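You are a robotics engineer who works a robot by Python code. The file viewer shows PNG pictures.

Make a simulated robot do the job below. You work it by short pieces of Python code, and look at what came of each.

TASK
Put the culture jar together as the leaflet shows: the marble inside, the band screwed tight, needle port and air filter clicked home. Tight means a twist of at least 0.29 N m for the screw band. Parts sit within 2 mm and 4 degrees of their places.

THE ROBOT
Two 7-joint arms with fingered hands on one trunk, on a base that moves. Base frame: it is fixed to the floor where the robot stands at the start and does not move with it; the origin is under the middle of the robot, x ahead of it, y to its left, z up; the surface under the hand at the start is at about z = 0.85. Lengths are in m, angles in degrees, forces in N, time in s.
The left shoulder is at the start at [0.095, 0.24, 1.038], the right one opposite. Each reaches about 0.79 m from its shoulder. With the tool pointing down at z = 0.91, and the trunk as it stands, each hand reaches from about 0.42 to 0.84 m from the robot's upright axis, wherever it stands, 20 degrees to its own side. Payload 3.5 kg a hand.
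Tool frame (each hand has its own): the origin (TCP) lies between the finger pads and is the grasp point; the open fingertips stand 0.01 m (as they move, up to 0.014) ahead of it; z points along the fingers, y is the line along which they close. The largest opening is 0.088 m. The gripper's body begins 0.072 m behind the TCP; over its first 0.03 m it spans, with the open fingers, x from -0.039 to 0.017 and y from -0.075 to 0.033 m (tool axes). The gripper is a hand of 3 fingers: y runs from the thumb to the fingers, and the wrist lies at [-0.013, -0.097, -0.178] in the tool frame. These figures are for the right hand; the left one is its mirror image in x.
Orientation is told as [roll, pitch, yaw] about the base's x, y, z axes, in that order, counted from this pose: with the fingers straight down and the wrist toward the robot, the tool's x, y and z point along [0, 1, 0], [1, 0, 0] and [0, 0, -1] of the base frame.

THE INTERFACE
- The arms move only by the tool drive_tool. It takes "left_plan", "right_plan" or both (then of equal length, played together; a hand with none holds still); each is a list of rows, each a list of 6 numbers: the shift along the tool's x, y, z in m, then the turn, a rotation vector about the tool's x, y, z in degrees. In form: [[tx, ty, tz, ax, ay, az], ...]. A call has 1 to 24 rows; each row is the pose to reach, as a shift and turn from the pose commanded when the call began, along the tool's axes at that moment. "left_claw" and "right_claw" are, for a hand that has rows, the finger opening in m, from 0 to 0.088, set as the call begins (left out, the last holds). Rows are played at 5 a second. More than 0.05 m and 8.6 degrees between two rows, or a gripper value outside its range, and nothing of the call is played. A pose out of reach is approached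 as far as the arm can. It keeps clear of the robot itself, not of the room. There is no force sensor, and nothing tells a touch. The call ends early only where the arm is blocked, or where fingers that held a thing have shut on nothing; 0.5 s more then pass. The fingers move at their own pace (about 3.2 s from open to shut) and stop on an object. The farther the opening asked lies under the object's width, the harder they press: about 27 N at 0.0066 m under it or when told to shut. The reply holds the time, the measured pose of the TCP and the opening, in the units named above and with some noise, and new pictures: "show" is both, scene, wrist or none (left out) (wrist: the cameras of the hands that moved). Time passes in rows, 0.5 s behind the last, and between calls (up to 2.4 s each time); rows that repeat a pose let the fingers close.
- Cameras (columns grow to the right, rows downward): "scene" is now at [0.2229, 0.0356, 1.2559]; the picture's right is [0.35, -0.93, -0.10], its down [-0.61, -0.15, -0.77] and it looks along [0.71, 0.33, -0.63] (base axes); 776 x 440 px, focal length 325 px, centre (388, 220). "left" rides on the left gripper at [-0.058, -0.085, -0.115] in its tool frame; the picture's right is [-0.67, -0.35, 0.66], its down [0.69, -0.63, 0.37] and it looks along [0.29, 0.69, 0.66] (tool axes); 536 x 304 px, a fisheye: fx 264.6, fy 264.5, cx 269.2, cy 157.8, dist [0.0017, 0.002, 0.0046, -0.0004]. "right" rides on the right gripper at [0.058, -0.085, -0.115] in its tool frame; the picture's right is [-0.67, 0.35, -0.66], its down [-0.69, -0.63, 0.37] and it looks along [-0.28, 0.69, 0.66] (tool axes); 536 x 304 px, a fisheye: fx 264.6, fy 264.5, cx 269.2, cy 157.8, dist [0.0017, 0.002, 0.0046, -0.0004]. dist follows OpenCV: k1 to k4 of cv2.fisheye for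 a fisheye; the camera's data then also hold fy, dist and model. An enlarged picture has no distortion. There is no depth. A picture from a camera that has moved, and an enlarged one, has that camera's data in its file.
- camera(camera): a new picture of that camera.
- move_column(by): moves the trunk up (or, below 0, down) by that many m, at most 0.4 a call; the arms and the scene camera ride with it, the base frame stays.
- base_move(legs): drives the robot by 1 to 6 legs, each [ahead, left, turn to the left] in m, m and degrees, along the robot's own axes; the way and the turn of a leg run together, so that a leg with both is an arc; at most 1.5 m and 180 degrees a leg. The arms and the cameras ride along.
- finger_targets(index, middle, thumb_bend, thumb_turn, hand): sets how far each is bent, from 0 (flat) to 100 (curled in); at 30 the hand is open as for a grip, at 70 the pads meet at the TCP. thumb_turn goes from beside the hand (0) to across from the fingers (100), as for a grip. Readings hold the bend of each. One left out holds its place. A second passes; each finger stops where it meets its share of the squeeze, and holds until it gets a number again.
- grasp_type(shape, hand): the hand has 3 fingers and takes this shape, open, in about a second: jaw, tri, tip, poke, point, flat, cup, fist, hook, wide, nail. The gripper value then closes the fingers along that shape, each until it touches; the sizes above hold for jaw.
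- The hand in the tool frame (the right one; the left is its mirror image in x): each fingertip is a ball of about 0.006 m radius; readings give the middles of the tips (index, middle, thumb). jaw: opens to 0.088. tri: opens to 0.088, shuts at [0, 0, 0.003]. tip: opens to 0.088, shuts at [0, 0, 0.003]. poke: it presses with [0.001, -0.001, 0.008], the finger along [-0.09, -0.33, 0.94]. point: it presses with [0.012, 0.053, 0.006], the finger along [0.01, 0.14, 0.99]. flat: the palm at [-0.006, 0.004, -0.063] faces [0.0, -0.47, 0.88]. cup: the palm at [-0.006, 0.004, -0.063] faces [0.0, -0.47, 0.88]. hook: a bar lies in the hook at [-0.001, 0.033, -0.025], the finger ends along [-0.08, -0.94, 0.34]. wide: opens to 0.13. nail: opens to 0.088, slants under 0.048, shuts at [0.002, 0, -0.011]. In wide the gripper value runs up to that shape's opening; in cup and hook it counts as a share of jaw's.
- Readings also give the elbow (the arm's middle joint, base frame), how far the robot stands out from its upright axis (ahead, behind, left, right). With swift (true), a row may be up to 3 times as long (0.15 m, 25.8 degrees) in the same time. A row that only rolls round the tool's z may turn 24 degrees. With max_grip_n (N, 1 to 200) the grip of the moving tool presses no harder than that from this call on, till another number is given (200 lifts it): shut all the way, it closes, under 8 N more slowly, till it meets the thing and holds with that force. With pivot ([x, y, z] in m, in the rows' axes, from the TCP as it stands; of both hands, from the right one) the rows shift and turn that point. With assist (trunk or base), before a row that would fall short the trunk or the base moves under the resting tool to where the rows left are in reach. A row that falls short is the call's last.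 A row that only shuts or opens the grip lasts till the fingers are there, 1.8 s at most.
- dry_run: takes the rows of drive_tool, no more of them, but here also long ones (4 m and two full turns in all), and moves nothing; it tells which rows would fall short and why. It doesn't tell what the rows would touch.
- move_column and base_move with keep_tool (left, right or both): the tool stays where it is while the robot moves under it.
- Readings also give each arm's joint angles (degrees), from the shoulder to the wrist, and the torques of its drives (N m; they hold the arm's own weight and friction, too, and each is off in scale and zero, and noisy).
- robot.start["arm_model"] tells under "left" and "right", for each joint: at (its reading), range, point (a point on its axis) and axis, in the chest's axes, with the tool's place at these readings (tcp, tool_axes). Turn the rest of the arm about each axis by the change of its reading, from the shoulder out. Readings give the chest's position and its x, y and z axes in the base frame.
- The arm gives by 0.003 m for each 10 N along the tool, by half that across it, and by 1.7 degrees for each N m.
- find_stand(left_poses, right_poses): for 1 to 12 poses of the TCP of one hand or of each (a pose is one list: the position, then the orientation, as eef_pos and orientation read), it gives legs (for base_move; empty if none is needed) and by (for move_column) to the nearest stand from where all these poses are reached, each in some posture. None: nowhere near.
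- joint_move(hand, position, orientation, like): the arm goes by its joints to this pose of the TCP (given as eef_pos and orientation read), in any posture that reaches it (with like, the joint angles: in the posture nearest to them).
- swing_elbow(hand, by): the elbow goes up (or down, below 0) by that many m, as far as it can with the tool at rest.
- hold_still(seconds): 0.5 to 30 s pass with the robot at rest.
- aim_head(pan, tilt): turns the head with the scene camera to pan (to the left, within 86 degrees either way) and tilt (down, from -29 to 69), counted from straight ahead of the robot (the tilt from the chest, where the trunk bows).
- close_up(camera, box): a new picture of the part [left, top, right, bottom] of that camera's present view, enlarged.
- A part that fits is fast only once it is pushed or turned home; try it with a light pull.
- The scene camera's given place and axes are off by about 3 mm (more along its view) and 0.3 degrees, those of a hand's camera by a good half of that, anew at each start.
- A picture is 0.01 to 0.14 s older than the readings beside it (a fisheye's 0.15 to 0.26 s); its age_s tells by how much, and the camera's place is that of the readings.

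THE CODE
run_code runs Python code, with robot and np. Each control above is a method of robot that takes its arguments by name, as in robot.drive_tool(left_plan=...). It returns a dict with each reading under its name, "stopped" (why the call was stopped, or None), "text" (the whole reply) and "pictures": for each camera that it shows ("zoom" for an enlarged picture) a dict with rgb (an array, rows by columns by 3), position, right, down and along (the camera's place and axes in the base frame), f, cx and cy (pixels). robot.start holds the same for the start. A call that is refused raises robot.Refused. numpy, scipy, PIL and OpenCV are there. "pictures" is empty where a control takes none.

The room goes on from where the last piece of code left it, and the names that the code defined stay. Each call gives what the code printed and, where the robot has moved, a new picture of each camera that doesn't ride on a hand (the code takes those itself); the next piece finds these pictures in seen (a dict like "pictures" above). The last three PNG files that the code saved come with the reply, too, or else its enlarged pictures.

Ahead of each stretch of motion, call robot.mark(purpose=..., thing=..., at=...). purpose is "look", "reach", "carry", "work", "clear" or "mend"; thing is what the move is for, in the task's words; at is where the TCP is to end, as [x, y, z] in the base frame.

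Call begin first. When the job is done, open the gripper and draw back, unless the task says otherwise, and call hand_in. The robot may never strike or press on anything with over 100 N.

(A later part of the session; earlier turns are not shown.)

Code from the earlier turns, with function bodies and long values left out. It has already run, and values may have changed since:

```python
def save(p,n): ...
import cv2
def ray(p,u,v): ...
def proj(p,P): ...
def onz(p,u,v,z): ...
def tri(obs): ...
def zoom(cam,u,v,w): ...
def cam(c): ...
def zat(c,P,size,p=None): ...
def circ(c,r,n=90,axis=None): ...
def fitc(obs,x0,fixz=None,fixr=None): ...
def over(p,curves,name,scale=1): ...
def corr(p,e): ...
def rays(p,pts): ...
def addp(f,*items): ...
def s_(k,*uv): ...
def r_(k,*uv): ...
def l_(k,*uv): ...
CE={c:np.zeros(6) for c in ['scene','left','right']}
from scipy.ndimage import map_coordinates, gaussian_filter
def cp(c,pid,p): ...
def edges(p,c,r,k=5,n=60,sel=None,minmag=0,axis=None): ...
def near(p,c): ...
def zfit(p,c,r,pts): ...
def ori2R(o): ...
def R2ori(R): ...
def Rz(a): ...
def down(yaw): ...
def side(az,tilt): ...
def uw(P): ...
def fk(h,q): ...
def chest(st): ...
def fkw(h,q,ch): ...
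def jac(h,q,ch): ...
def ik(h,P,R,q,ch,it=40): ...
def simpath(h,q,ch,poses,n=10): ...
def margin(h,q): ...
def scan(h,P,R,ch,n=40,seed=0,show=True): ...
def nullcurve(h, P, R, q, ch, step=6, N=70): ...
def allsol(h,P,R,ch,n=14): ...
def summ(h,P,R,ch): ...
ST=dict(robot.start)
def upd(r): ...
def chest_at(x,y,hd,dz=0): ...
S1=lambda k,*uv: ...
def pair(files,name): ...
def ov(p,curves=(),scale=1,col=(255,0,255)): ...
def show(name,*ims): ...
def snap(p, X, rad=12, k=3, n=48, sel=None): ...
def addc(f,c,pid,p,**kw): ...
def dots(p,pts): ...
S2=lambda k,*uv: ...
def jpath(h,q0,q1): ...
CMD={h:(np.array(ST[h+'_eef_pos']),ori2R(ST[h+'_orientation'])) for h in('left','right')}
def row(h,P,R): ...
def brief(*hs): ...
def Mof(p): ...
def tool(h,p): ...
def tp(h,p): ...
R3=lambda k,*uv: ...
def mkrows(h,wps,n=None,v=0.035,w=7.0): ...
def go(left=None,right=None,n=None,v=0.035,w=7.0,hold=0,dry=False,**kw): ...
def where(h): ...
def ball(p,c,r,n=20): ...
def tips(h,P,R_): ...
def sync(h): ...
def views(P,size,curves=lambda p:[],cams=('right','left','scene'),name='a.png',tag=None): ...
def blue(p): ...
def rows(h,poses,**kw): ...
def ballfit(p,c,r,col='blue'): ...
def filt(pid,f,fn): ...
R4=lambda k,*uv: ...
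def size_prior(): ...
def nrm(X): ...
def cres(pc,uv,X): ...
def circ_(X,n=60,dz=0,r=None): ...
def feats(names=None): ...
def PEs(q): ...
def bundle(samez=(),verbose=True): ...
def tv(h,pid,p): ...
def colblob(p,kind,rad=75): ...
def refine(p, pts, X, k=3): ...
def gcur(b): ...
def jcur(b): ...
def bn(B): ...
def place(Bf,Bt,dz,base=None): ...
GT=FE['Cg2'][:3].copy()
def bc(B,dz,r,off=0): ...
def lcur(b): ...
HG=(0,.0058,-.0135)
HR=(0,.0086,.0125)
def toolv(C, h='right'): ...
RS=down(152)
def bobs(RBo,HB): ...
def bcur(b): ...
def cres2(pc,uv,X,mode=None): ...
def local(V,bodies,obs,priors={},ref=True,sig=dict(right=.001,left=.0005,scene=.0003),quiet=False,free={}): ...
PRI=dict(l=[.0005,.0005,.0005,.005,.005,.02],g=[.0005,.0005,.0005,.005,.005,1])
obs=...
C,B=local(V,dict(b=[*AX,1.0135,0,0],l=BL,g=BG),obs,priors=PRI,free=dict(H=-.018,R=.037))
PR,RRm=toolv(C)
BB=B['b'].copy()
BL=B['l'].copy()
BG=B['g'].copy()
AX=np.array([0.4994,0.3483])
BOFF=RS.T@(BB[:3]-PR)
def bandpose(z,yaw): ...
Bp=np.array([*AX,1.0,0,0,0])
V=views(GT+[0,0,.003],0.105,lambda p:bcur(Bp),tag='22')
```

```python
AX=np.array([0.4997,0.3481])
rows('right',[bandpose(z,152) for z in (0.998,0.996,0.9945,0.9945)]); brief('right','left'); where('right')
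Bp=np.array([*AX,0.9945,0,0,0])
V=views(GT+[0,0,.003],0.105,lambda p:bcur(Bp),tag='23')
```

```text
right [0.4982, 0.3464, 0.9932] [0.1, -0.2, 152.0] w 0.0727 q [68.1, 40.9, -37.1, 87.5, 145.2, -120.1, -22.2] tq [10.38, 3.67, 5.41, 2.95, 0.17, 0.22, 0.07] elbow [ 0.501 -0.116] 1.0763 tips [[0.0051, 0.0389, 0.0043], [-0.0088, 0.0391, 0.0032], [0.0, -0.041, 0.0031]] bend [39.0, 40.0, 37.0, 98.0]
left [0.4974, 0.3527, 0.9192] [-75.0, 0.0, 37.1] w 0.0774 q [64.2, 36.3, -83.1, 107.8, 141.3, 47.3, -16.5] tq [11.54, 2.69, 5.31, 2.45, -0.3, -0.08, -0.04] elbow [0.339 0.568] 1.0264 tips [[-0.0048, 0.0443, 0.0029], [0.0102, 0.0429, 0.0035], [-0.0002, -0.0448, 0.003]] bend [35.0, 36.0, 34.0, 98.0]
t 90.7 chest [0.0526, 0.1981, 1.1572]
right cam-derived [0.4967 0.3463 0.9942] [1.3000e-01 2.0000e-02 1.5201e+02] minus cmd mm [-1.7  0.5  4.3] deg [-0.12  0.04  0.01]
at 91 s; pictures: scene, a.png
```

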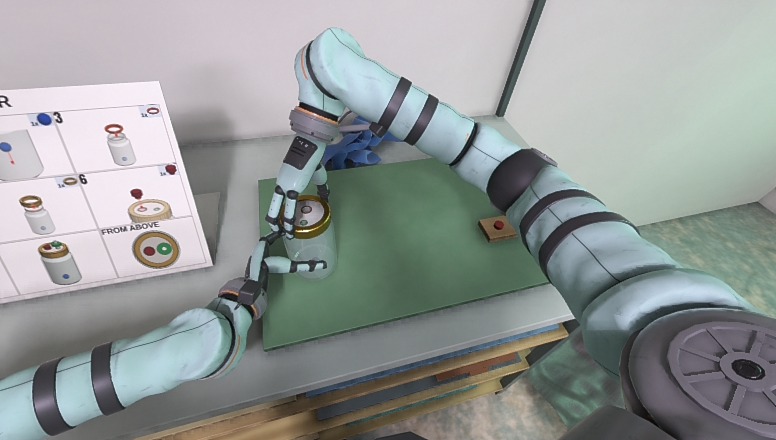

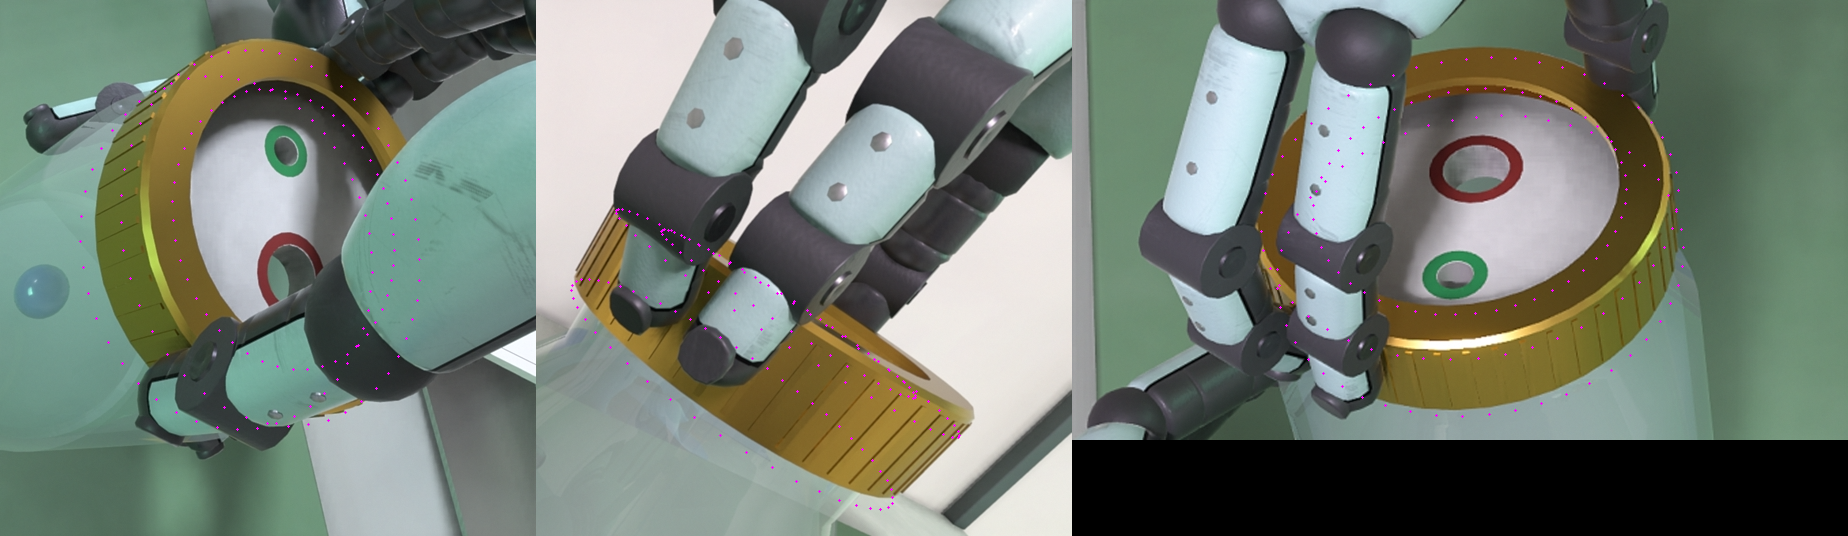

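```python
def goldmask(im):
    h=cv2.cvtColor(im,cv2.COLOR_RGB2HSV); return (h[...,0]>=13)&(h[...,0]<=36)&(h[...,1]>130)
def autoedge(p,X,inside,k=14,n=40,mode=None,mask=goldmask):
    # points where the mask changes along the normal of the predicted circle; inside: mask is true toward the centre
    P=circ_(X,n); uv=proj(p,P); t=np.roll(uv,-1,0)-np.roll(uv,1,0); nr=np.c_[t[:,1],-t[:,0]]; nr/=np.linalg.norm(nr,axis=1)[:,None]
    if ((uv-uv.mean(0))*nr).sum()<0: nr=-nr
    m=gaussian_filter(mask(p['rgb']).astype(float),1); s=np.arange(-k,k+.01,.5); out=[]; H,W_=m.shape
    for i in range(n):
        v=p['position']-P[i]; fr=(P[i]-X[:3])@v/np.linalg.norm(v)/X[3]
        if mode=='near' and fr<0.15 or mode=='far' and fr>-0.15: continue
        q=uv[i]+np.outer(s,nr[i])
        if q.min()<1 or q[:,0].max()>W_-2 or q[:,1].max()>H-2: continue
        pr_=map_coordinates(m,[q[:,1],q[:,0]],order=1)>0.5
        if not inside: pr_=~pr_
        j=np.nonzero(pr_[:-1]!=pr_[1:])[0]
        if len(j)==1 and pr_[0]: out.append((q[j[0]]+q[j[0]+1])/2)
    return np.array(out)
def measure_band(B0,cams=('right','left','scene'),name='a.png',k=16):
    V={c:corr(zat(c,GT+[0,0,.0],0.11),CE[c]) for c in cams}; C=V; Bb=np.array(B0,float)
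    for kk in (k,5):
        obs=[]
        for c in cams:
            a=autoedge(C[c],bc(Bb,-.017,.0368),True,kk,mode='near')
            if len(a)>1: obs.append((c,'b',(-.017,.0368),a,'near'))
            if c!='left':
                a=autoedge(C[c],bc(Bb,0,.0278),False,kk,mode='near')
                if len(a)>1: obs.append((c,'b',(0,.0278),a,'near'))
            a=autoedge(C[c],bc(Bb,0,.0361),True,kk,mode='far')
            if len(a)>1 and c!='left': obs.append((c,'b',(0,.0361),a,'far'))
        import io,contextlib
        with contextlib.redirect_stdout(io.StringIO()) as f: C,B=local(V,dict(b=Bb),obs,ref=False)
        Bb=B['b']
    print(f.getvalue())
    show(name,*[dots(ov(C[c],bcur(Bb)),[q for o in obs if o[0]==c for q in o[3]]) for c in cams])
    return C,Bb
C,Bb=measure_band([*AX,0.9975,0,0,0])
PR,RRm=toolv(C); print(PR,RRm.T@(Bb[:3]-PR),BOFF)
print(robot.dry_run(right_plan=[row('right',*bandpose(0.994,y)) for y in range(140,-21,-20)])['text'])
```

```text
right b (-0.017, 0.0368) near 6 rms px 0.3 mean -0.1
   right b (0, 0.0278) near 9 rms px 0.2 mean 0.1
   right b (0, 0.0361) far 10 rms px 1.6 mean 0.0
   left b (-0.017, 0.0368) near 14 rms px 0.8 mean -0.1
   scene b (-0.017, 0.0368) near 10 rms px 0.6 mean 0.4
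   scene b (0, 0.0278) near 12 rms px 0.7 mean -0.4
   scene b (0, 0.0361) far 11 rms px 1.7 mean -0.4
right cam shift mm [ 0.6 -0.1 -0.3]
left cam shift mm [-0.1  0.   0.4]
scene cam shift mm [-0.   0.  -0.1]
b [0.4985 0.3489 0.9976] tilt,yaw deg [-0.29  0.32  0.  ]

[0.49731229 0.34612929 0.99388691] [-0.00301151  0.00025267 -0.00369926] [-0.00268493 -0.00010577 -0.00453615]
every row is in reach
right fingertips at the last pose, as now bent (base frame): [[0.538, 0.343, 0.987], [0.534, 0.33, 0.987], [0.461, 0.366, 0.988]]
at 91 s; pictures: scene, a.png
```

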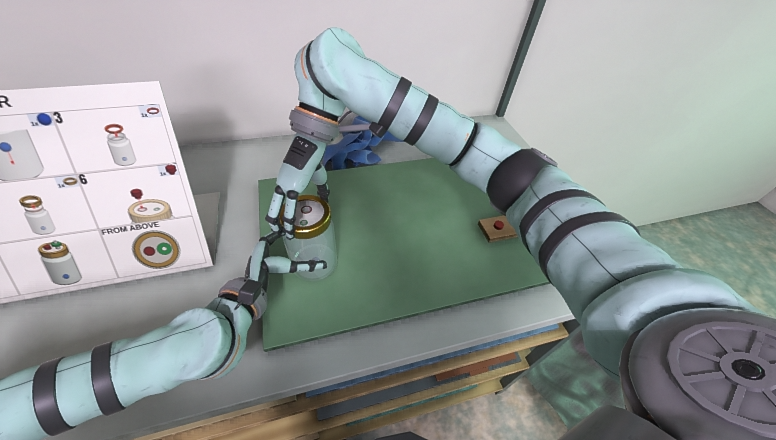

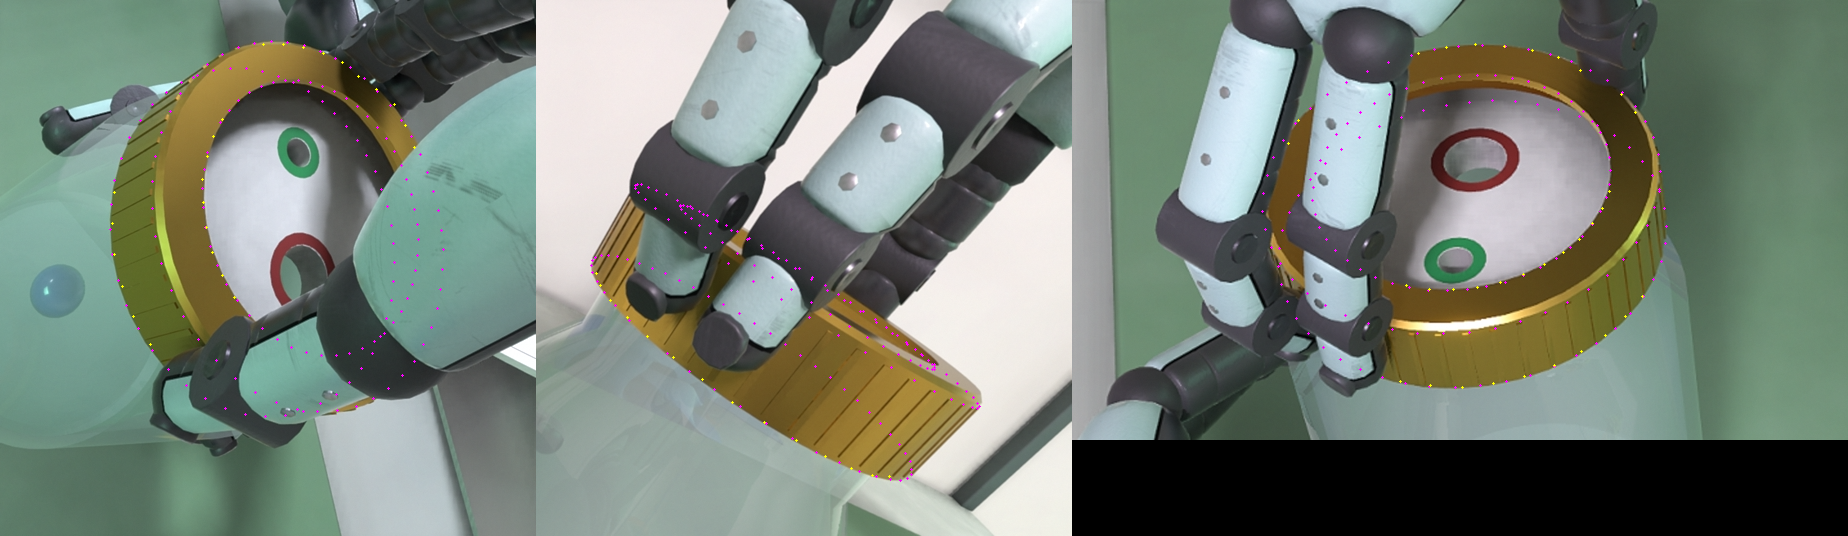

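```python
BOFF=np.array([-0.0028,0.0001,-0.0040])
def both(poses,**kw):
    r=upd(robot.drive_tool(right_plan=[row('right',P,R_) for P,R_ in poses],left_plan=[[0]*6]*len(poses),**kw))
    CMD['right']=tool('right',cam('right')) if r['stopped'] else (np.array(poses[-1][0],float),poses[-1][1])
    print([l for l in r['text'].split('\n') if l.split(':')[0] not in robot.start]); return r
def stroke(y0,y1,z0,z1,step=8.2):
    n=int(np.ceil(abs(y1-y0)/step))+1; s=np.r_[0.5,np.arange(1.5,n-1,1),n-1]/(n-1)
    return [bandpose(z0+(z1-z0)*a,y0+(y1-y0)*a) for a in s]
robot.mark(purpose='work',thing='screw band',at=bandpose(0.994,2)[0].round(3).tolist())
both(stroke(152,2,0.9950,0.9935),left_claw=0.0,right_claw=0.0,max_grip_n=20); brief('right','left'); where('right');where('left')
C,Bb=measure_band([*AX,0.996,0,0,0])
PR,RRm=toolv(C); print(PR,RRm.T@(Bb[:3]-PR),BOFF)
```

```text
["left joints allow a turn about the tool's z of: [310.0, -20.0]", "right joints allow a turn about the tool's z of: [60.0, -170.0]"]
right [0.4991, 0.3518, 0.992] [0.0, -0.5, 1.8] w 0.0712 q [89.4, 45.5, -71.4, 117.4, 108.0, -136.1, 165.6] tq [9.95, 2.9, 6.46, 0.32, 0.03, -0.03, 0.1] elbow [ 0.518 -0.1  ] 1.1736 tips [[0.0051, 0.0389, 0.0043], [-0.0092, 0.0405, 0.0041], [0.0, -0.0392, 0.0038]] bend [39.0, 39.0, 39.0, 99.0]
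left [0.4971, 0.353, 0.9191] [-75.0, 0.0, 36.8] w 0.0774 q [64.1, 36.3, -83.1, 107.6, 141.2, 47.0, -16.4] tq [12.34, 2.91, 5.58, 1.51, -0.27, 0.23, -0.06] elbow [0.339 0.568] 1.0264 tips [[-0.0043, 0.0439, 0.004], [0.009, 0.0424, 0.0035], [0.0002, -0.0432, 0.0035]] bend [36.0, 36.0, 34.0, 98.0]
t 95.1 chest [0.0527, 0.198, 1.1561]
right cam-derived [0.4994 0.3522 0.9927] [ 0.03 -0.51  1.74] minus cmd mm [-0.1  1.3  3.2] deg [ 0.04 -0.51 -0.26]
left cam-derived [0.4961 0.3508 0.9187] [-7.511e+01 -3.000e-02  3.687e+01] minus cmd mm [-1.2  0.1  0.3] deg [-0.07 -0.09 -0.03]
   right b (-0.017, 0.0368) near 5 rms px 0.4 mean -0.1
   right b (0, 0.0278) near 10 rms px 0.4 mean 0.1
   right b (0, 0.0361) far 10 rms px 1.3 mean -0.1
   left b (-0.017, 0.0368) near 14 rms px 1.1 mean -0.2
   scene b (-0.017, 0.0368) near 9 rms px 0.5 mean 0.3
   scene b (0, 0.0278) near 10 rms px 0.5 mean -0.2
   scene b (0, 0.0361) far 6 rms px 0.9 mean 0.3
right cam shift mm [-2.  -1.2 -0.8]
left cam shift mm [0.2 0.8 0.4]
scene cam shift mm [ 0.1 -0.2 -0.1]
b [0.4989 0.3479 0.9964] tilt,yaw deg [-0.02  0.01  0.  ]

[0.49742153 0.35102716 0.99188063] [-0.00318044  0.00143337 -0.0045342 ] [-0.0028  0.0001 -0.004 ]
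at 95 s; pictures: scene, a.png
```

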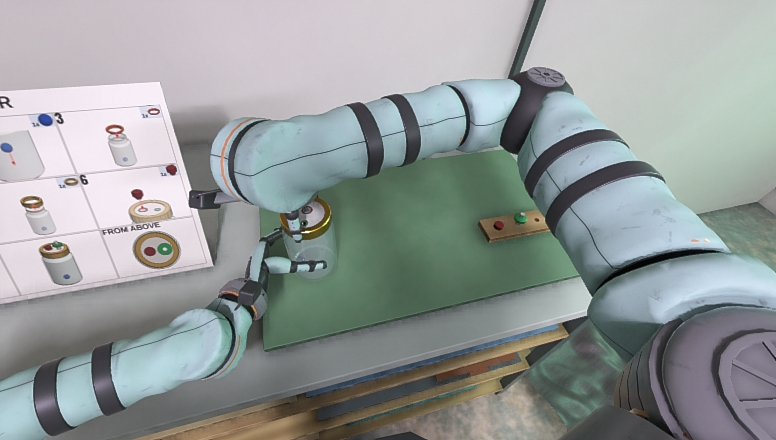

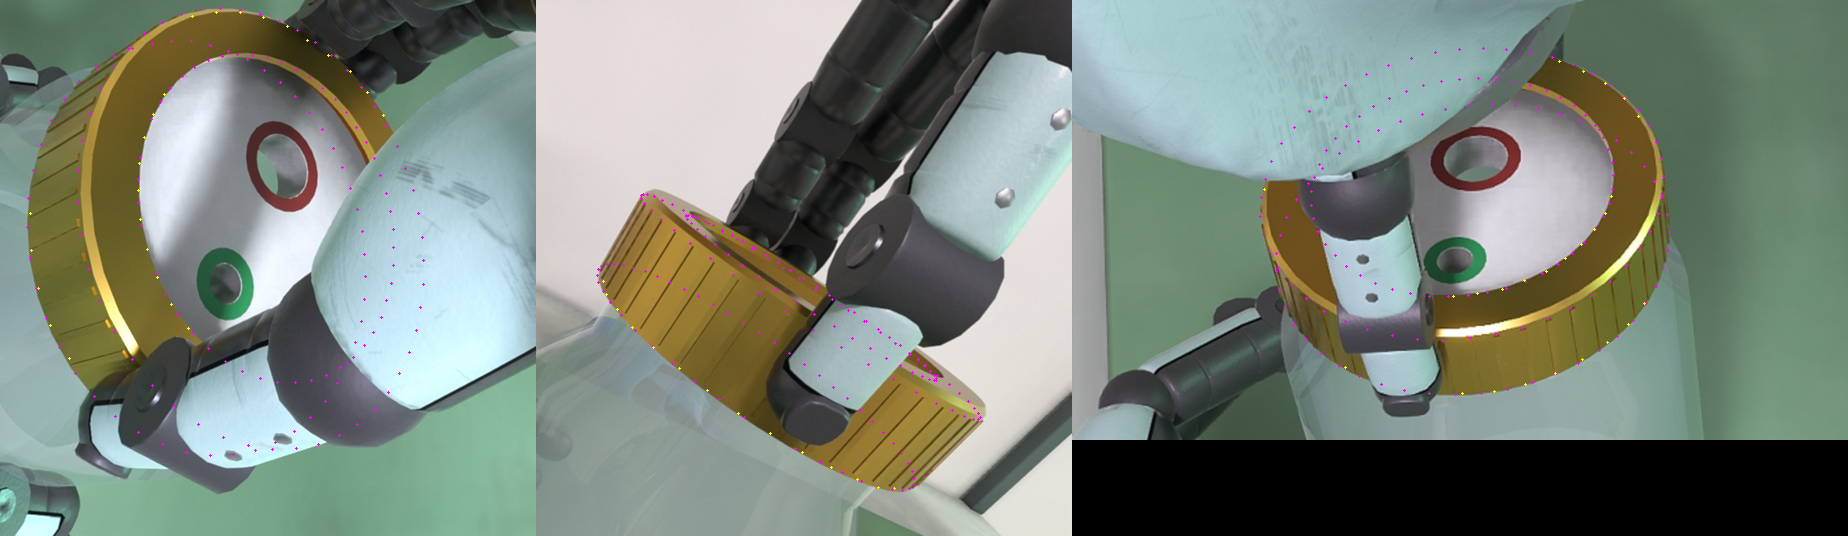

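```python
AX=np.array([0.4992,0.3481]); BOFF=np.array([-0.0024,0.0003,-0.0040]); PITCH=0.003
def turnback(y0,y1,z):
    rows('right',[CMD['right']],right_claw=0.088)
    n=int(np.ceil(abs(y1-y0)/22))+1; s=np.r_[0.5,np.arange(1.5,n-1,1),n-1]/(n-1)
    ps=[bandpose(z,y0+(y1-y0)*a) for a in s]
    try: rows('right',ps)
    except robot.Refused as e:
        print('refused',e); P0=CMD['right'][0]
        ys=np.linspace(y0,y1-7,n)[1:]; rows('right',[(P0,down(y)) for y in ys]+[ps[-1]])
def tq(): return ST['right_joint torques'][4:],ST['left_joint torques'][4:]
zb=Bb[2]
robot.mark(purpose='work',thing='screw band',at=bandpose(zb,158)[0].round(3).tolist())
turnback(2,158,zb-0.0005); print(tq()); where('right')
rows('right',[CMD['right']],right_claw=0.0); brief('right')
both(stroke(158,2,zb-0.0005,zb-0.0005-PITCH*156/360)); brief('right','left'); where('right');where('left')
C,Bb=measure_band([*AX,zb-.0013,0,0,0])
PR,RRm=toolv(C); print(PR,RRm.T@(Bb[:3]-PR),BOFF)
```

```text
refused row 1 steps farther than a row can; nothing moved
([0.2, 0.2, 0.11], [-0.3, -0.16, -0.1])
right cam-derived [0.4972 0.3459 0.9928] [-8.0000e-02  2.5000e-01  1.5813e+02] minus cmd mm [-1.3  0.1  0.9] deg [-0.02 -0.26  0.13]
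right [0.4978, 0.3458, 0.9928] [-0.2, 0.2, 158.1] w 0.0747 q [70.9, 41.4, -41.0, 85.2, 149.1, -121.5, -27.6] tq [12.03, 3.98, 6.48, 2.59, 0.43, 0.3, 0.06] elbow [ 0.507 -0.116] 1.0899 tips [[0.0049, 0.0389, 0.006], [-0.01, 0.0385, 0.0028], [0.0005, -0.0406, 0.0026]] bend [37.0, 40.0, 36.0, 98.0]
t 101.9 chest [0.0538, 0.1981, 1.1557]
["left joints allow a turn about the tool's z of: [310.0, -20.0]", "right joints allow a turn about the tool's z of: [60.0, -170.0]"]
right [0.4979, 0.3515, 0.9915] [0.0, -0.2, 2.0] w 0.0724 q [91.1, 46.3, -73.1, 117.8, 107.6, -133.3, 164.7] tq [11.28, 3.12, 7.44, 0.77, 0.01, -0.17, 0.12] elbow [ 0.518 -0.101] 1.1834 tips [[0.0054, 0.0399, 0.0053], [-0.0088, 0.0401, 0.0032], [0.0004, -0.0392, 0.0031]] bend [37.0, 39.0, 38.0, 98.0]
left [0.497, 0.3529, 0.9194] [-75.0, -0.3, 36.8] w 0.0774 q [64.1, 36.3, -83.1, 107.8, 141.1, 47.2, -16.5] tq [10.81, 3.61, 5.25, 0.48, -0.16, 0.47, -0.02] elbow [0.339 0.568] 1.0264 tips [[-0.0043, 0.0439, 0.004], [0.0101, 0.0428, 0.0038], [0.0005, -0.0428, 0.0032]] bend [36.0, 36.0, 34.0, 99.0]
t 106.5 chest [0.0535, 0.1985, 1.1559]
right cam-derived [0.4973 0.3531 0.9914] [ 0.07 -0.15  1.96] minus cmd mm [-1.5  2.6  0.7] deg [ 0.07 -0.14 -0.04]
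left cam-derived [0.4967 0.3529 0.9192] [-7.512e+01 -5.000e-02  3.685e+01] minus cmd mm [-0.6  2.1  0.7] deg [-0.06 -0.11 -0.05]
   right b (-0.017, 0.0368) near 3 rms px 1.0 mean -0.4
   right b (0, 0.0278) near 10 rms px 0.3 mean 0.1
   right b (0, 0.0361) far 10 rms px 2.1 mean -0.4
   left b (-0.017, 0.0368) near 14 rms px 0.7 mean -0.1
   scene b (-0.017, 0.0368) near 9 rms px 0.5 mean 0.2
   scene b (0, 0.0278) near 10 rms px 0.4 mean -0.0
   scene b (0, 0.0361) far 6 rms px 1.0 mean 0.4
right cam shift mm [-0.4 -1.4  0.8]
left cam shift mm [-0.2  0.  -0.2]
scene cam shift mm [0.1 0.1 0. ]
b [0.4983 0.3487 0.9948] tilt,yaw deg [-0.6   0.09  0.  ]

[0.49689347 0.35164788 0.99218984] [-0.00294263  0.00128445 -0.00258121] [-0.0024  0.0003 -0.004 ]
at 107 s; pictures: scene, a.png
```

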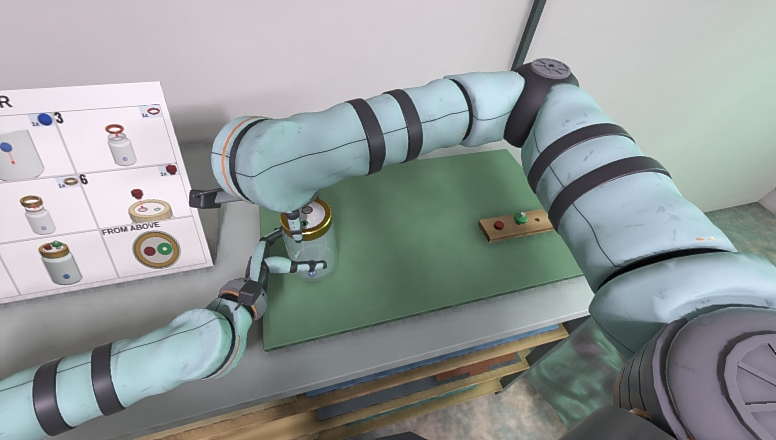

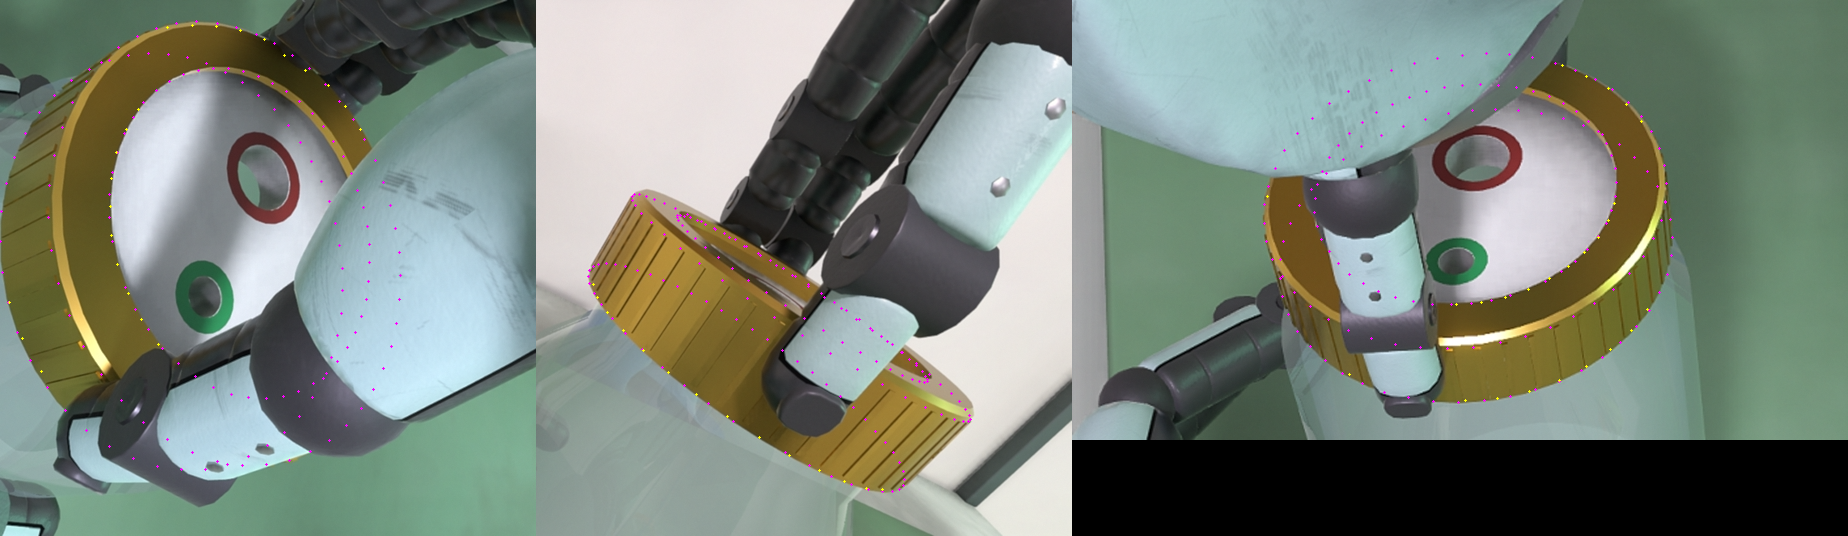

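```python
AX=np.array([0.5000,0.3478]); BOFF=np.array([-0.0024,0.0003,-0.0040]); PITCH=0.0035
def turnback(y0,y1,z):
    P1=bandpose(z,y1)[0]; Pm=np.array([*AX,P1[2]])
    rows('right',[CMD['right']],right_claw=0.088)
    n=int(np.ceil(abs(y1-y0-14)/23))
    rows('right',[(Pm,down(y)) for y in np.linspace(y0+7,y1-7,n+1)]+[bandpose(z,y1)])
zb=Bb[2]
robot.mark(purpose='work',thing='screw band',at=bandpose(zb,2)[0].round(3).tolist())
turnback(2,158,zb-0.001); print(tq()); where('right')
rows('right',[CMD['right']],right_claw=0.0); brief('right')
both(stroke(158,2,zb-0.0012,zb-0.0018-PITCH*156/360)); brief('right','left'); where('right');where('left')
C,Bb=measure_band([*AX,zb-.0015,0,0,0])
PR,RRm=toolv(C); print(PR,RRm.T@(Bb[:3]-PR),BOFF)
```

```text
([0.23, 0.14, 0.03], [-0.5, -0.04, -0.04])
right cam-derived [0.4975 0.346  0.9929] [ 1.3000e-01 -2.0000e-02  1.5815e+02] minus cmd mm [-1.9  0.6  3.1] deg [-0.11  0.07  0.15]
right [0.4984, 0.3472, 0.9912] [0.0, 0.0, 158.1] w 0.0667 q [71.1, 41.7, -41.6, 85.1, 149.4, -121.0, -28.0] tq [11.92, 4.81, 6.72, 2.58, 0.17, 0.18, 0.07] elbow [ 0.505 -0.113] 1.0911 tips [[0.0068, 0.0367, 0.0032], [-0.0086, 0.0393, 0.0037], [0.0005, -0.041, 0.0026]] bend [41.0, 40.0, 38.0, 98.0]
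t 112.1 chest [0.0541, 0.1983, 1.1553]
["left joints allow a turn about the tool's z of: [310.0, -20.0]", "right joints allow a turn about the tool's z of: [60.0, -170.0]"]
right [0.5005, 0.3514, 0.9912] [0.2, -0.4, 2.2] w 0.067 q [89.8, 46.1, -72.0, 117.7, 106.9, -134.3, 164.4] tq [9.82, 2.94, 5.97, 1.09, 0.51, 0.12, 0.04] elbow [ 0.519 -0.101] 1.1752 tips [[0.0045, 0.0382, 0.0032], [-0.0094, 0.0386, 0.0037], [0.0008, -0.0407, 0.0031]] bend [41.0, 40.0, 38.0, 98.0]
left [0.497, 0.3527, 0.919] [-74.9, -0.2, 37.1] w 0.0762 q [64.2, 36.3, -83.1, 107.7, 141.2, 47.2, -16.5] tq [12.39, 4.52, 6.06, 1.33, -0.26, 0.53, 0.01] elbow [0.343 0.565] 1.0313 tips [[-0.0058, 0.0429, 0.004], [0.0095, 0.0431, 0.0041], [0.0005, -0.0432, 0.0029]] bend [37.0, 36.0, 35.0, 98.0]
t 116.7 chest [0.0534, 0.1984, 1.1555]
right cam-derived [0.4996 0.3506 0.9895] [ 0.16 -0.35  2.13] minus cmd mm [-0.   0.5  2. ] deg [ 0.17 -0.34  0.13]
left cam-derived [0.4967 0.3528 0.9187] [-7.508e+01  1.000e-02  3.688e+01] minus cmd mm [-0.6  2.   0.2] deg [-0.07 -0.04 -0.02]
   right b (-0.017, 0.0368) near 4 rms px 2.1 mean -0.9
   right b (0, 0.0278) near 10 rms px 0.3 mean 0.2
   right b (0, 0.0361) far 10 rms px 0.4 mean -0.0
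   left b (-0.017, 0.0368) near 14 rms px 0.5 mean -0.1
   scene b (-0.017, 0.0368) near 11 rms px 1.9 mean -0.6
   scene b (0, 0.0278) near 10 rms px 0.6 mean 0.0
   scene b (0, 0.0361) far 7 rms px 1.5 mean 0.1
right cam shift mm [-0.6  0.8  0.5]
left cam shift mm [-0.2 -0.  -0.4]
scene cam shift mm [ 0.1 -0.1  0.1]
b [0.4991 0.3482 0.9923] tilt,yaw deg [-0.29  0.62  0.  ]

[0.49900876 0.35143732 0.98992589] [-3.25121721e-03  1.98641394e-05 -2.38113833e-03] [-0.0024  0.0003 -0.004 ]
at 117 s; pictures: scene, a.png
```

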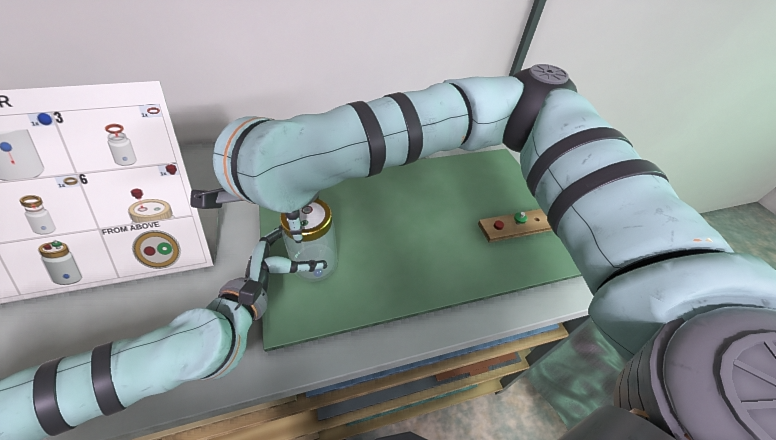

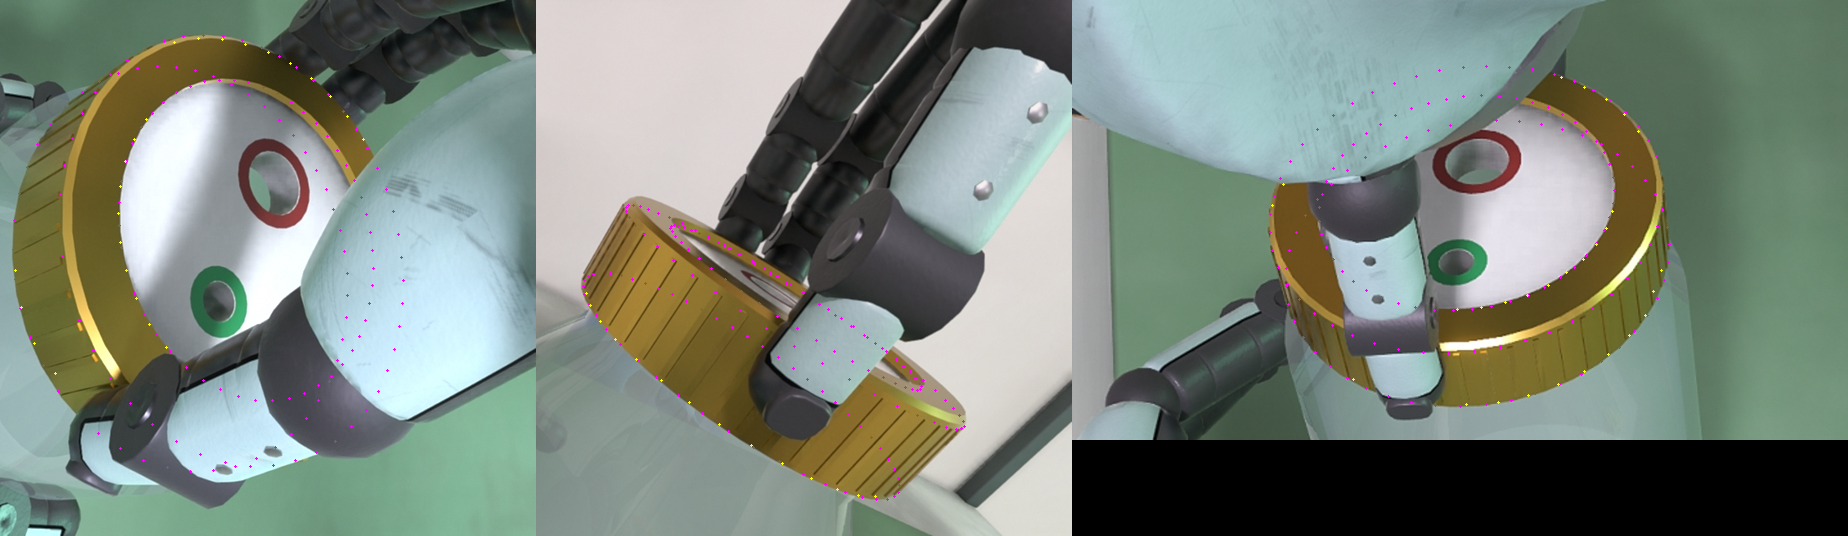

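```python
AX=np.array([0.4997,0.3479]); BOFF=np.array([-0.0026,0.0002,-0.0040]); PITCH=0.004
def wristM(h='right'):
    P,R_,pts,axs=fkw(h,ST[h+'_joint angles'],chest(ST)); M=np.linalg.solve(axs[4:],ST[h+'_joint torques'][4:]); r_=P-pts[5]
    return (R_.T@M).round(2), round(float(M@r_/(R_[:,2]@r_)),2)
def lidyaw():
    p=corr(zat('scene',GT,0.09),CE['scene']); h=cv2.cvtColor(p['rgb'],cv2.COLOR_RGB2HSV); out=[]
    for m in [((h[...,0]<6)|(h[...,0]>170))&(h[...,1]>110),(h[...,0]>65)&(h[...,0]<85)&(h[...,1]>140)]:
        yy,xx=np.nonzero(m); d=rays(p,np.c_[xx,yy]); P=p['position']+d*((0.990-p['position'][2])/d[:,2])[:,None]; P=P[np.linalg.norm(P[:,:2]-AX,axis=1)<0.025]
        out.append(P.mean(0))
    d=out[0]-out[1]; return round(float(np.degrees(np.arctan2(d[1],d[0]))),1),((out[0]+out[1])/2)[:2].round(4)
def status(y): print('yaw',y,'meas',ST['right_orientation'],'tq',tq(),wristM(),'tipx',[t[0] for t in ST['right_fingertips']],'w',ST['right_width'],'lid',lidyaw(),'Lyaw',ST['left_orientation'][2])
zb=Bb[2]
robot.mark(purpose='work',thing='screw band',at=bandpose(zb,60)[0].round(3).tolist())
turnback(2,130,zb-0.0025); status(130)
both([CMD['right']],right_claw=0.0,left_claw=0.0,max_grip_n=27); status(130)
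YAW=130; ZC=zb-0.002
L0=zat('left',GT,0.1); S0_=zat('scene',GT,0.1); Rr0=zat('right',GT,0.1)
while YAW>20:
    rows('right',[bandpose(ZC,YAW-8),bandpose(ZC,YAW-16)]); YAW-=16; ZC-=PITCH*16/360; status(YAW)
    if ST['stopped'] or ST['right_joint torques'][6]>0.24 or abs(lidyaw()[0]-4.5)>7: break
show('a.png',Rr0,L0,S0_); show('b.png',zat('right',GT,0.1),zat('left',GT,0.1),zat('scene',GT,0.1))
```

```text
yaw 130 meas [-0.2, -0.2, 130.1] tq ([0.13, 0.18, 0.1], [-0.46, -0.21, -0.04]) (array([-0.16,  0.08,  0.07]), 0.1) tipx [0.0052, -0.0084, 0.0005] w 0.0832 lid (4.2, array([0.4986, 0.3489])) Lyaw 37.1
["left joints allow a turn about the tool's z of: [300.0, -20.0]", "right joints allow a turn about the tool's z of: [190.0, -50.0]"]
yaw 130 meas [-0.1, -0.1, 130.0] tq ([0.34, 0.34, 0.02], [-0.26, -0.14, -0.11]) (array([-0.4 ,  0.08, -0.04]), -0.02) tipx [0.0043, -0.0105, 0.0] w 0.068 lid (4.0, array([0.4986, 0.3492])) Lyaw 37.1
yaw 114 meas [-0.1, -0.2, 114.3] tq ([0.21, 0.41, 0.12], [-0.2, -0.13, -0.16]) (array([-0.4 ,  0.09,  0.08]), 0.1) tipx [0.0043, -0.0105, -0.0011] w 0.068 lid (3.8, array([0.4985, 0.3489])) Lyaw 36.9
yaw 98 meas [0.1, -0.3, 97.8] tq ([0.01, 0.38, 0.15], [-0.28, -0.01, -0.14]) (array([-0.4 ,  0.04,  0.16]), 0.15) tipx [0.0043, -0.0105, -0.0011] w 0.0681 lid (3.8, array([0.4985, 0.3485])) Lyaw 36.9
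yaw 82 meas [-0.1, -0.4, 82.0] tq ([0.01, 0.2, 0.12], [-0.22, 0.21, -0.12]) (array([-0.19,  0.1 ,  0.08]), 0.12) tipx [0.0043, -0.009, -0.0002] w 0.0675 lid (3.6, array([0.4984, 0.3478])) Lyaw 36.9
yaw 66 meas [0.1, -0.3, 65.8] tq ([-0.07, 0.14, 0.1], [-0.23, 0.25, -0.14]) (array([-0.19,  0.09,  0.06]), 0.09) tipx [0.0043, -0.009, -0.0002] w 0.0674 lid (6.9, array([0.4974, 0.3486])) Lyaw 36.9
yaw 50 meas [0.0, -0.3, 50.1] tq ([0.14, 0.09, 0.12], [-0.24, 0.23, -0.05]) (array([0.13, 0.1 , 0.08]), 0.14) tipx [0.0057, -0.009, -0.0002] w 0.0674 lid (nan, array([nan, nan])) Lyaw 36.9
yaw 34 meas [0.0, -0.3, 34.2] tq ([-0.05, -0.05, 0.23], [-0.25, 0.45, -0.04]) (array([ 0.02, -0.04,  0.32]), 0.3) tipx [0.006, -0.0092, -0.0022] w 0.0679 lid (nan, array([nan, nan])) Lyaw 36.7
yaw 18 meas [0.1, -0.4, 18.6] tq ([0.01, -0.28, 0.44], [-0.16, 0.71, 0.01]) (array([ 0.01, -0.47,  0.91]), 0.65) tipx [0.0071, -0.0082, -0.0022] w 0.0684 lid (nan, array([nan, nan])) Lyaw 36.3
at 128 s; pictures: scene, a.png, b.png
```

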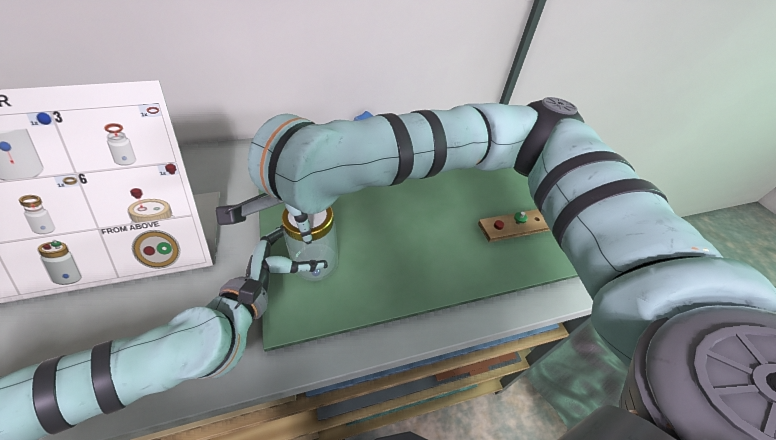

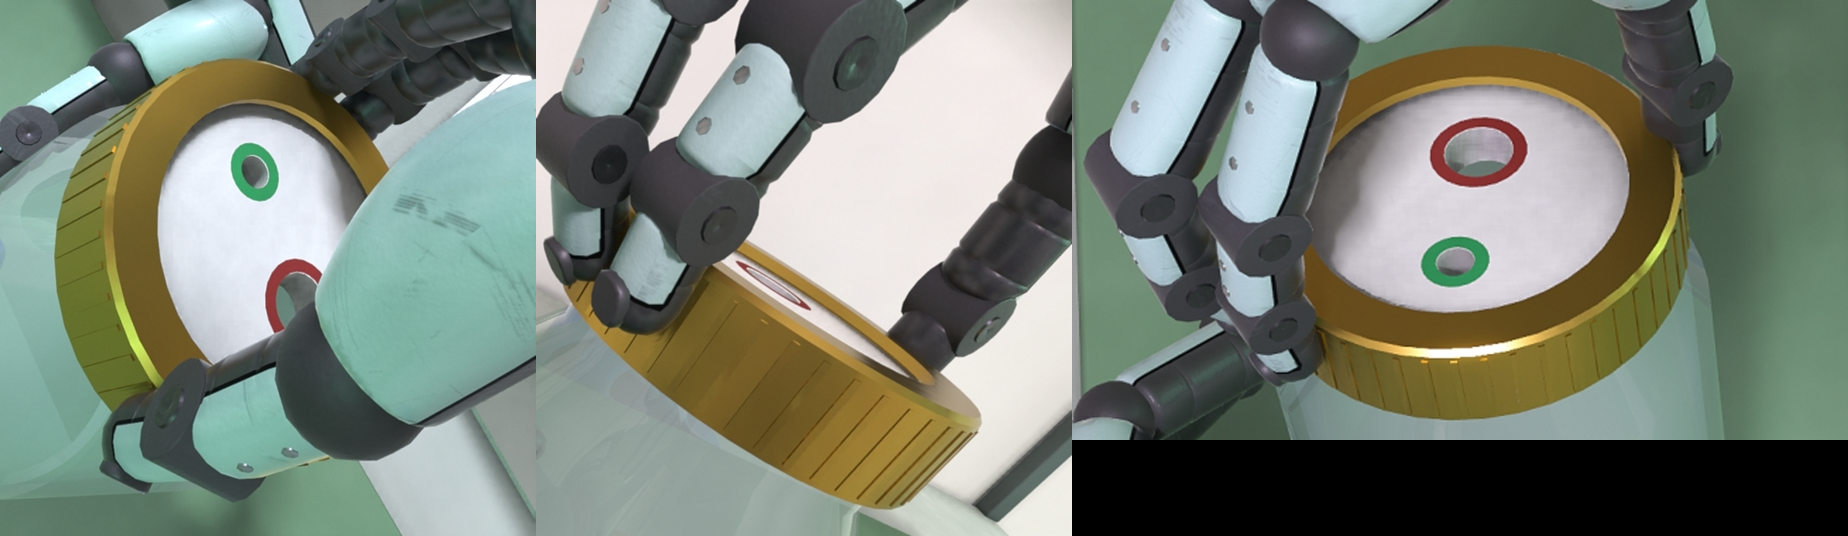

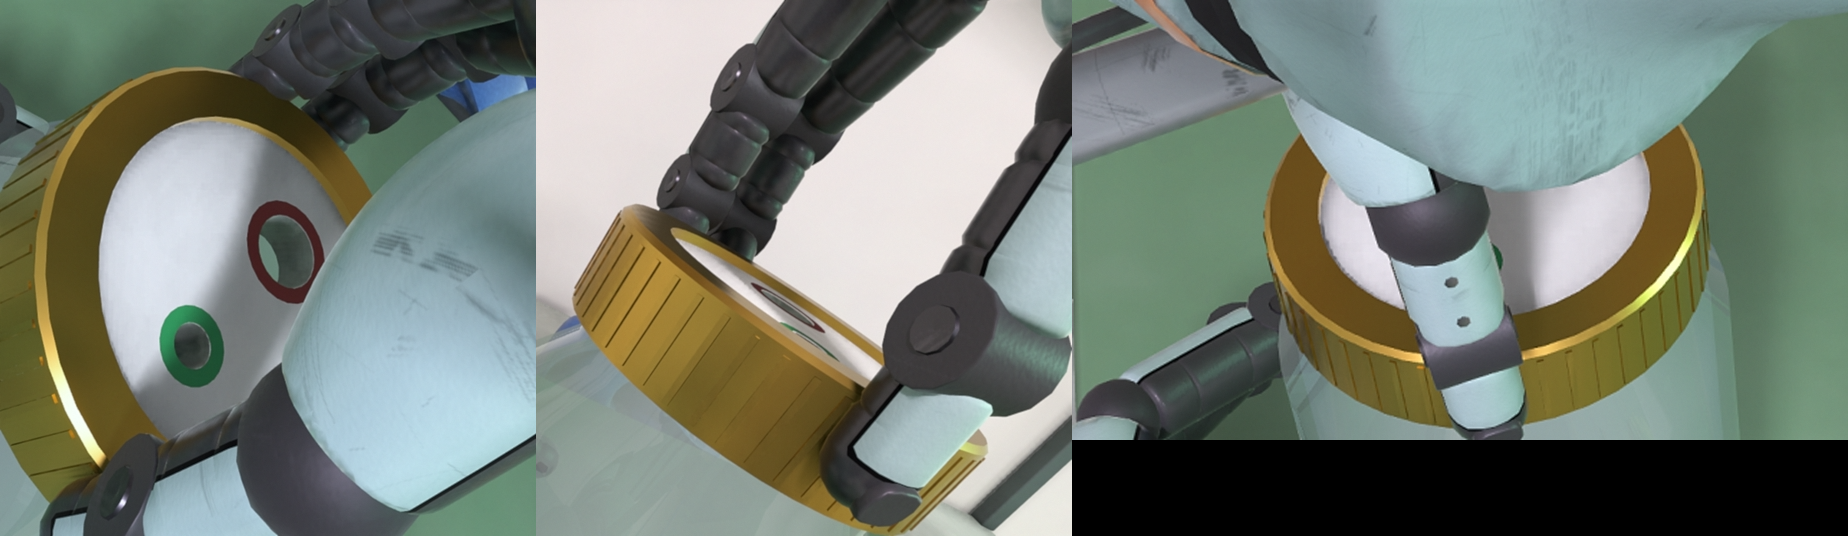

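```python
rows('right',[bandpose(ZC,YAW-5),bandpose(ZC,YAW-9)]); YAW-=9; status(YAW); brief('right','left'); where('right');where('left')
show('b.png',zat('right',GT,0.1),zat('left',GT,0.1),zat('scene',GT,0.1))
```

```text
yaw 9 meas [0.2, -0.3, 10.0] tq ([0.43, -0.17, 0.47], [0.08, 1.28, 0.01]) (array([ 0.19, -0.88,  1.25]), 0.78) tipx [0.0073, -0.0082, -0.0011] w 0.0671 lid (-10.2, array([0.4964, 0.3418])) Lyaw 36.0
right [0.4976, 0.3537, 0.9883] [0.2, -0.3, 10.0] w 0.0671 q [84.8, 46.7, -67.0, 119.8, 101.1, -132.3, 154.1] tq [9.44, 4.74, 5.96, 0.09, 0.43, -0.17, 0.47] elbow [ 0.518 -0.11 ] 1.1537 tips [[0.0073, 0.0365, 0.0037], [-0.0082, 0.0404, 0.0031], [-0.0011, -0.0392, 0.003]] bend [43.0, 39.0, 42.0, 99.0]
left [0.4978, 0.3489, 0.9187] [-75.1, 0.0, 36.0] w 0.0762 q [64.5, 36.3, -83.1, 107.5, 141.7, 45.9, -16.0] tq [10.02, 7.8, 4.65, -0.13, 0.08, 1.28, 0.01] elbow [0.341 0.571] 1.0277 tips [[-0.0061, 0.0404, 0.0038], [0.0089, 0.0425, 0.0043], [0.0012, -0.0434, 0.0028]] bend [37.0, 37.0, 35.0, 98.0]
t 128.5 chest [0.0534, 0.1981, 1.1559]
right cam-derived [0.4972 0.3531 0.9887] [ 0.31 -0.39 10.03] minus cmd mm [-1.9  2.6  3.6] deg [ 0.37 -0.33  1.04]
left cam-derived [0.4979 0.3492 0.9183] [-7.51e+01  4.00e-02  3.60e+01] minus cmd mm [ 0.6 -1.6 -0.2] deg [-0.11 -0.03 -0.9 ]
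at 128 s; pictures: scene, b.png
```

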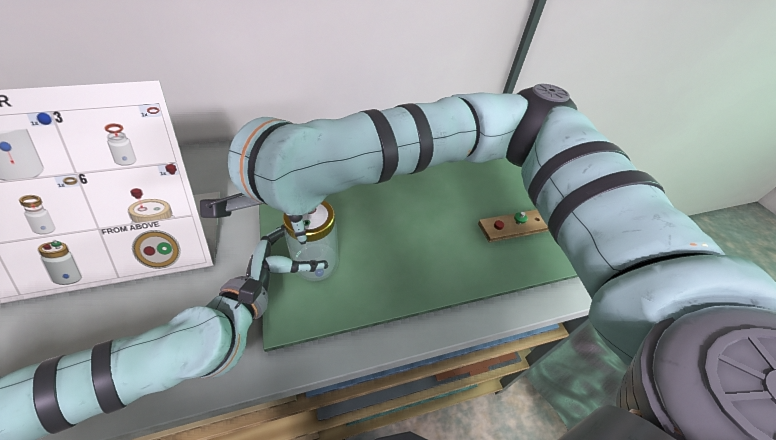

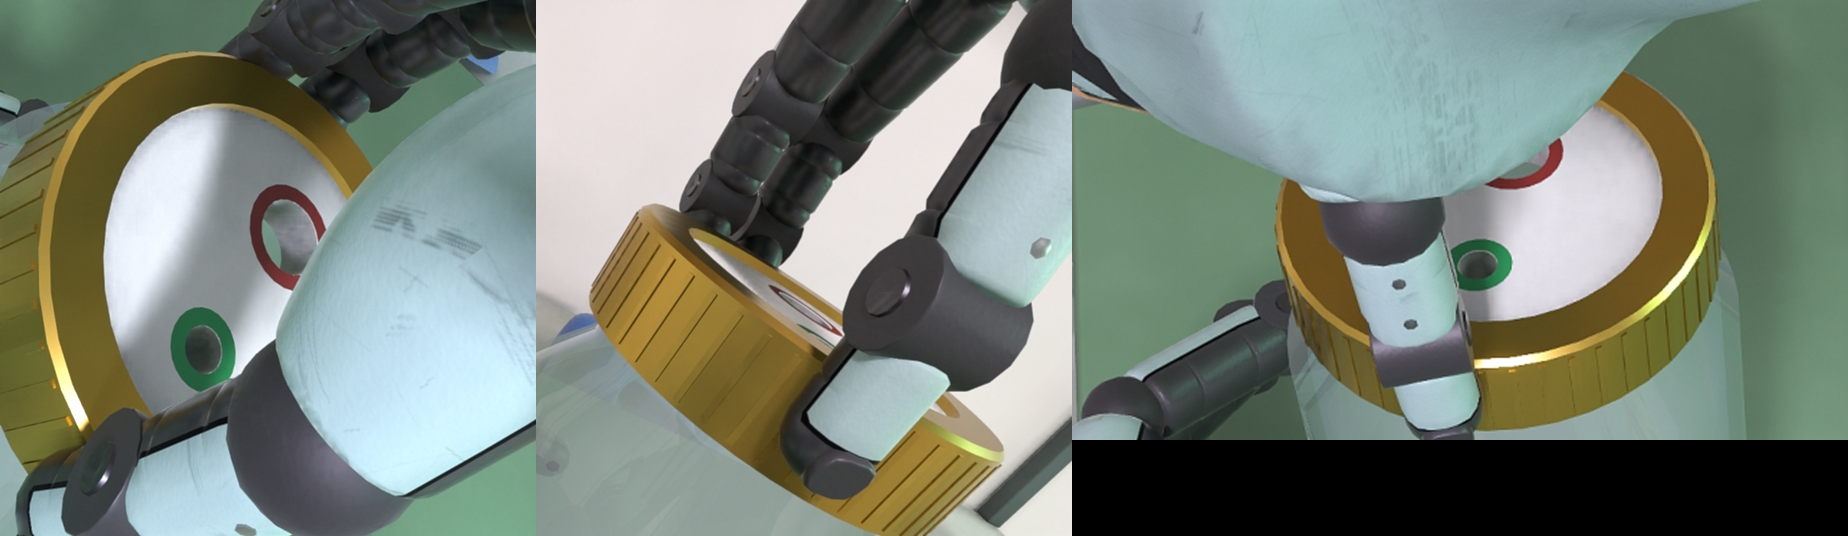

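```python
def wrench(h,dt,P):
    _,R_,pts,axs=fkw(h,ST[h+'_joint angles'],chest(ST)); Jt=np.hstack([np.cross(axs,P-pts),axs]); s=np.array([.6,.6,.4,.4,.1,.1,.04])
    A=Jt/s[:,None]; cov=np.linalg.inv(A.T@A); return (cov@A.T@(dt/s)).round(2),np.sqrt(np.diag(cov)).round(2)
print('left',wrench('left',np.array(ST['left_joint torques'])-[11.5,2.4,5.2,2.65,-.35,-.12,-.1],np.array([.497,.343,.917])))
print('right',wrench('right',np.array(ST['right_joint torques'])-[10.0,3.6,7.2,0.8,-.02,.03,.06],np.array([.497,.343,.988])))
C,Bb=measure_band([0.499,0.3445,0.9915,0,0,0],k=22)
```

```text
left (array([-4.08,  9.95, -1.22, -0.17, -0.03,  0.06]), array([2.05, 1.54, 1.46, 0.16, 0.32, 0.3 ]))
right (array([-1.49, -1.44, -0.43, -0.69, -0.28, -1.13]), array([1.37, 2.39, 1.21, 0.46, 0.28, 0.28]))
   right b (-0.017, 0.0368) near 3 rms px 0.2 mean 0.2
   right b (0, 0.0278) near 10 rms px 0.5 mean -0.0
   right b (0, 0.0361) far 9 rms px 0.8 mean -0.2
   left b (-0.017, 0.0368) near 13 rms px 0.8 mean -0.1
   scene b (-0.017, 0.0368) near 11 rms px 1.6 mean -0.1
   scene b (0, 0.0278) near 10 rms px 0.4 mean -0.1
   scene b (0, 0.0361) far 6 rms px 0.9 mean 0.5
right cam shift mm [-1.1 -0.9 -0.4]
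left cam shift mm [0.1 0.4 0.4]
scene cam shift mm [ 0.1 -0.1 -0.1]
b [0.4982 0.3436 0.9925] tilt,yaw deg [-0.2 -1.3  0. ]
at 128 s; pictures: a.png
```

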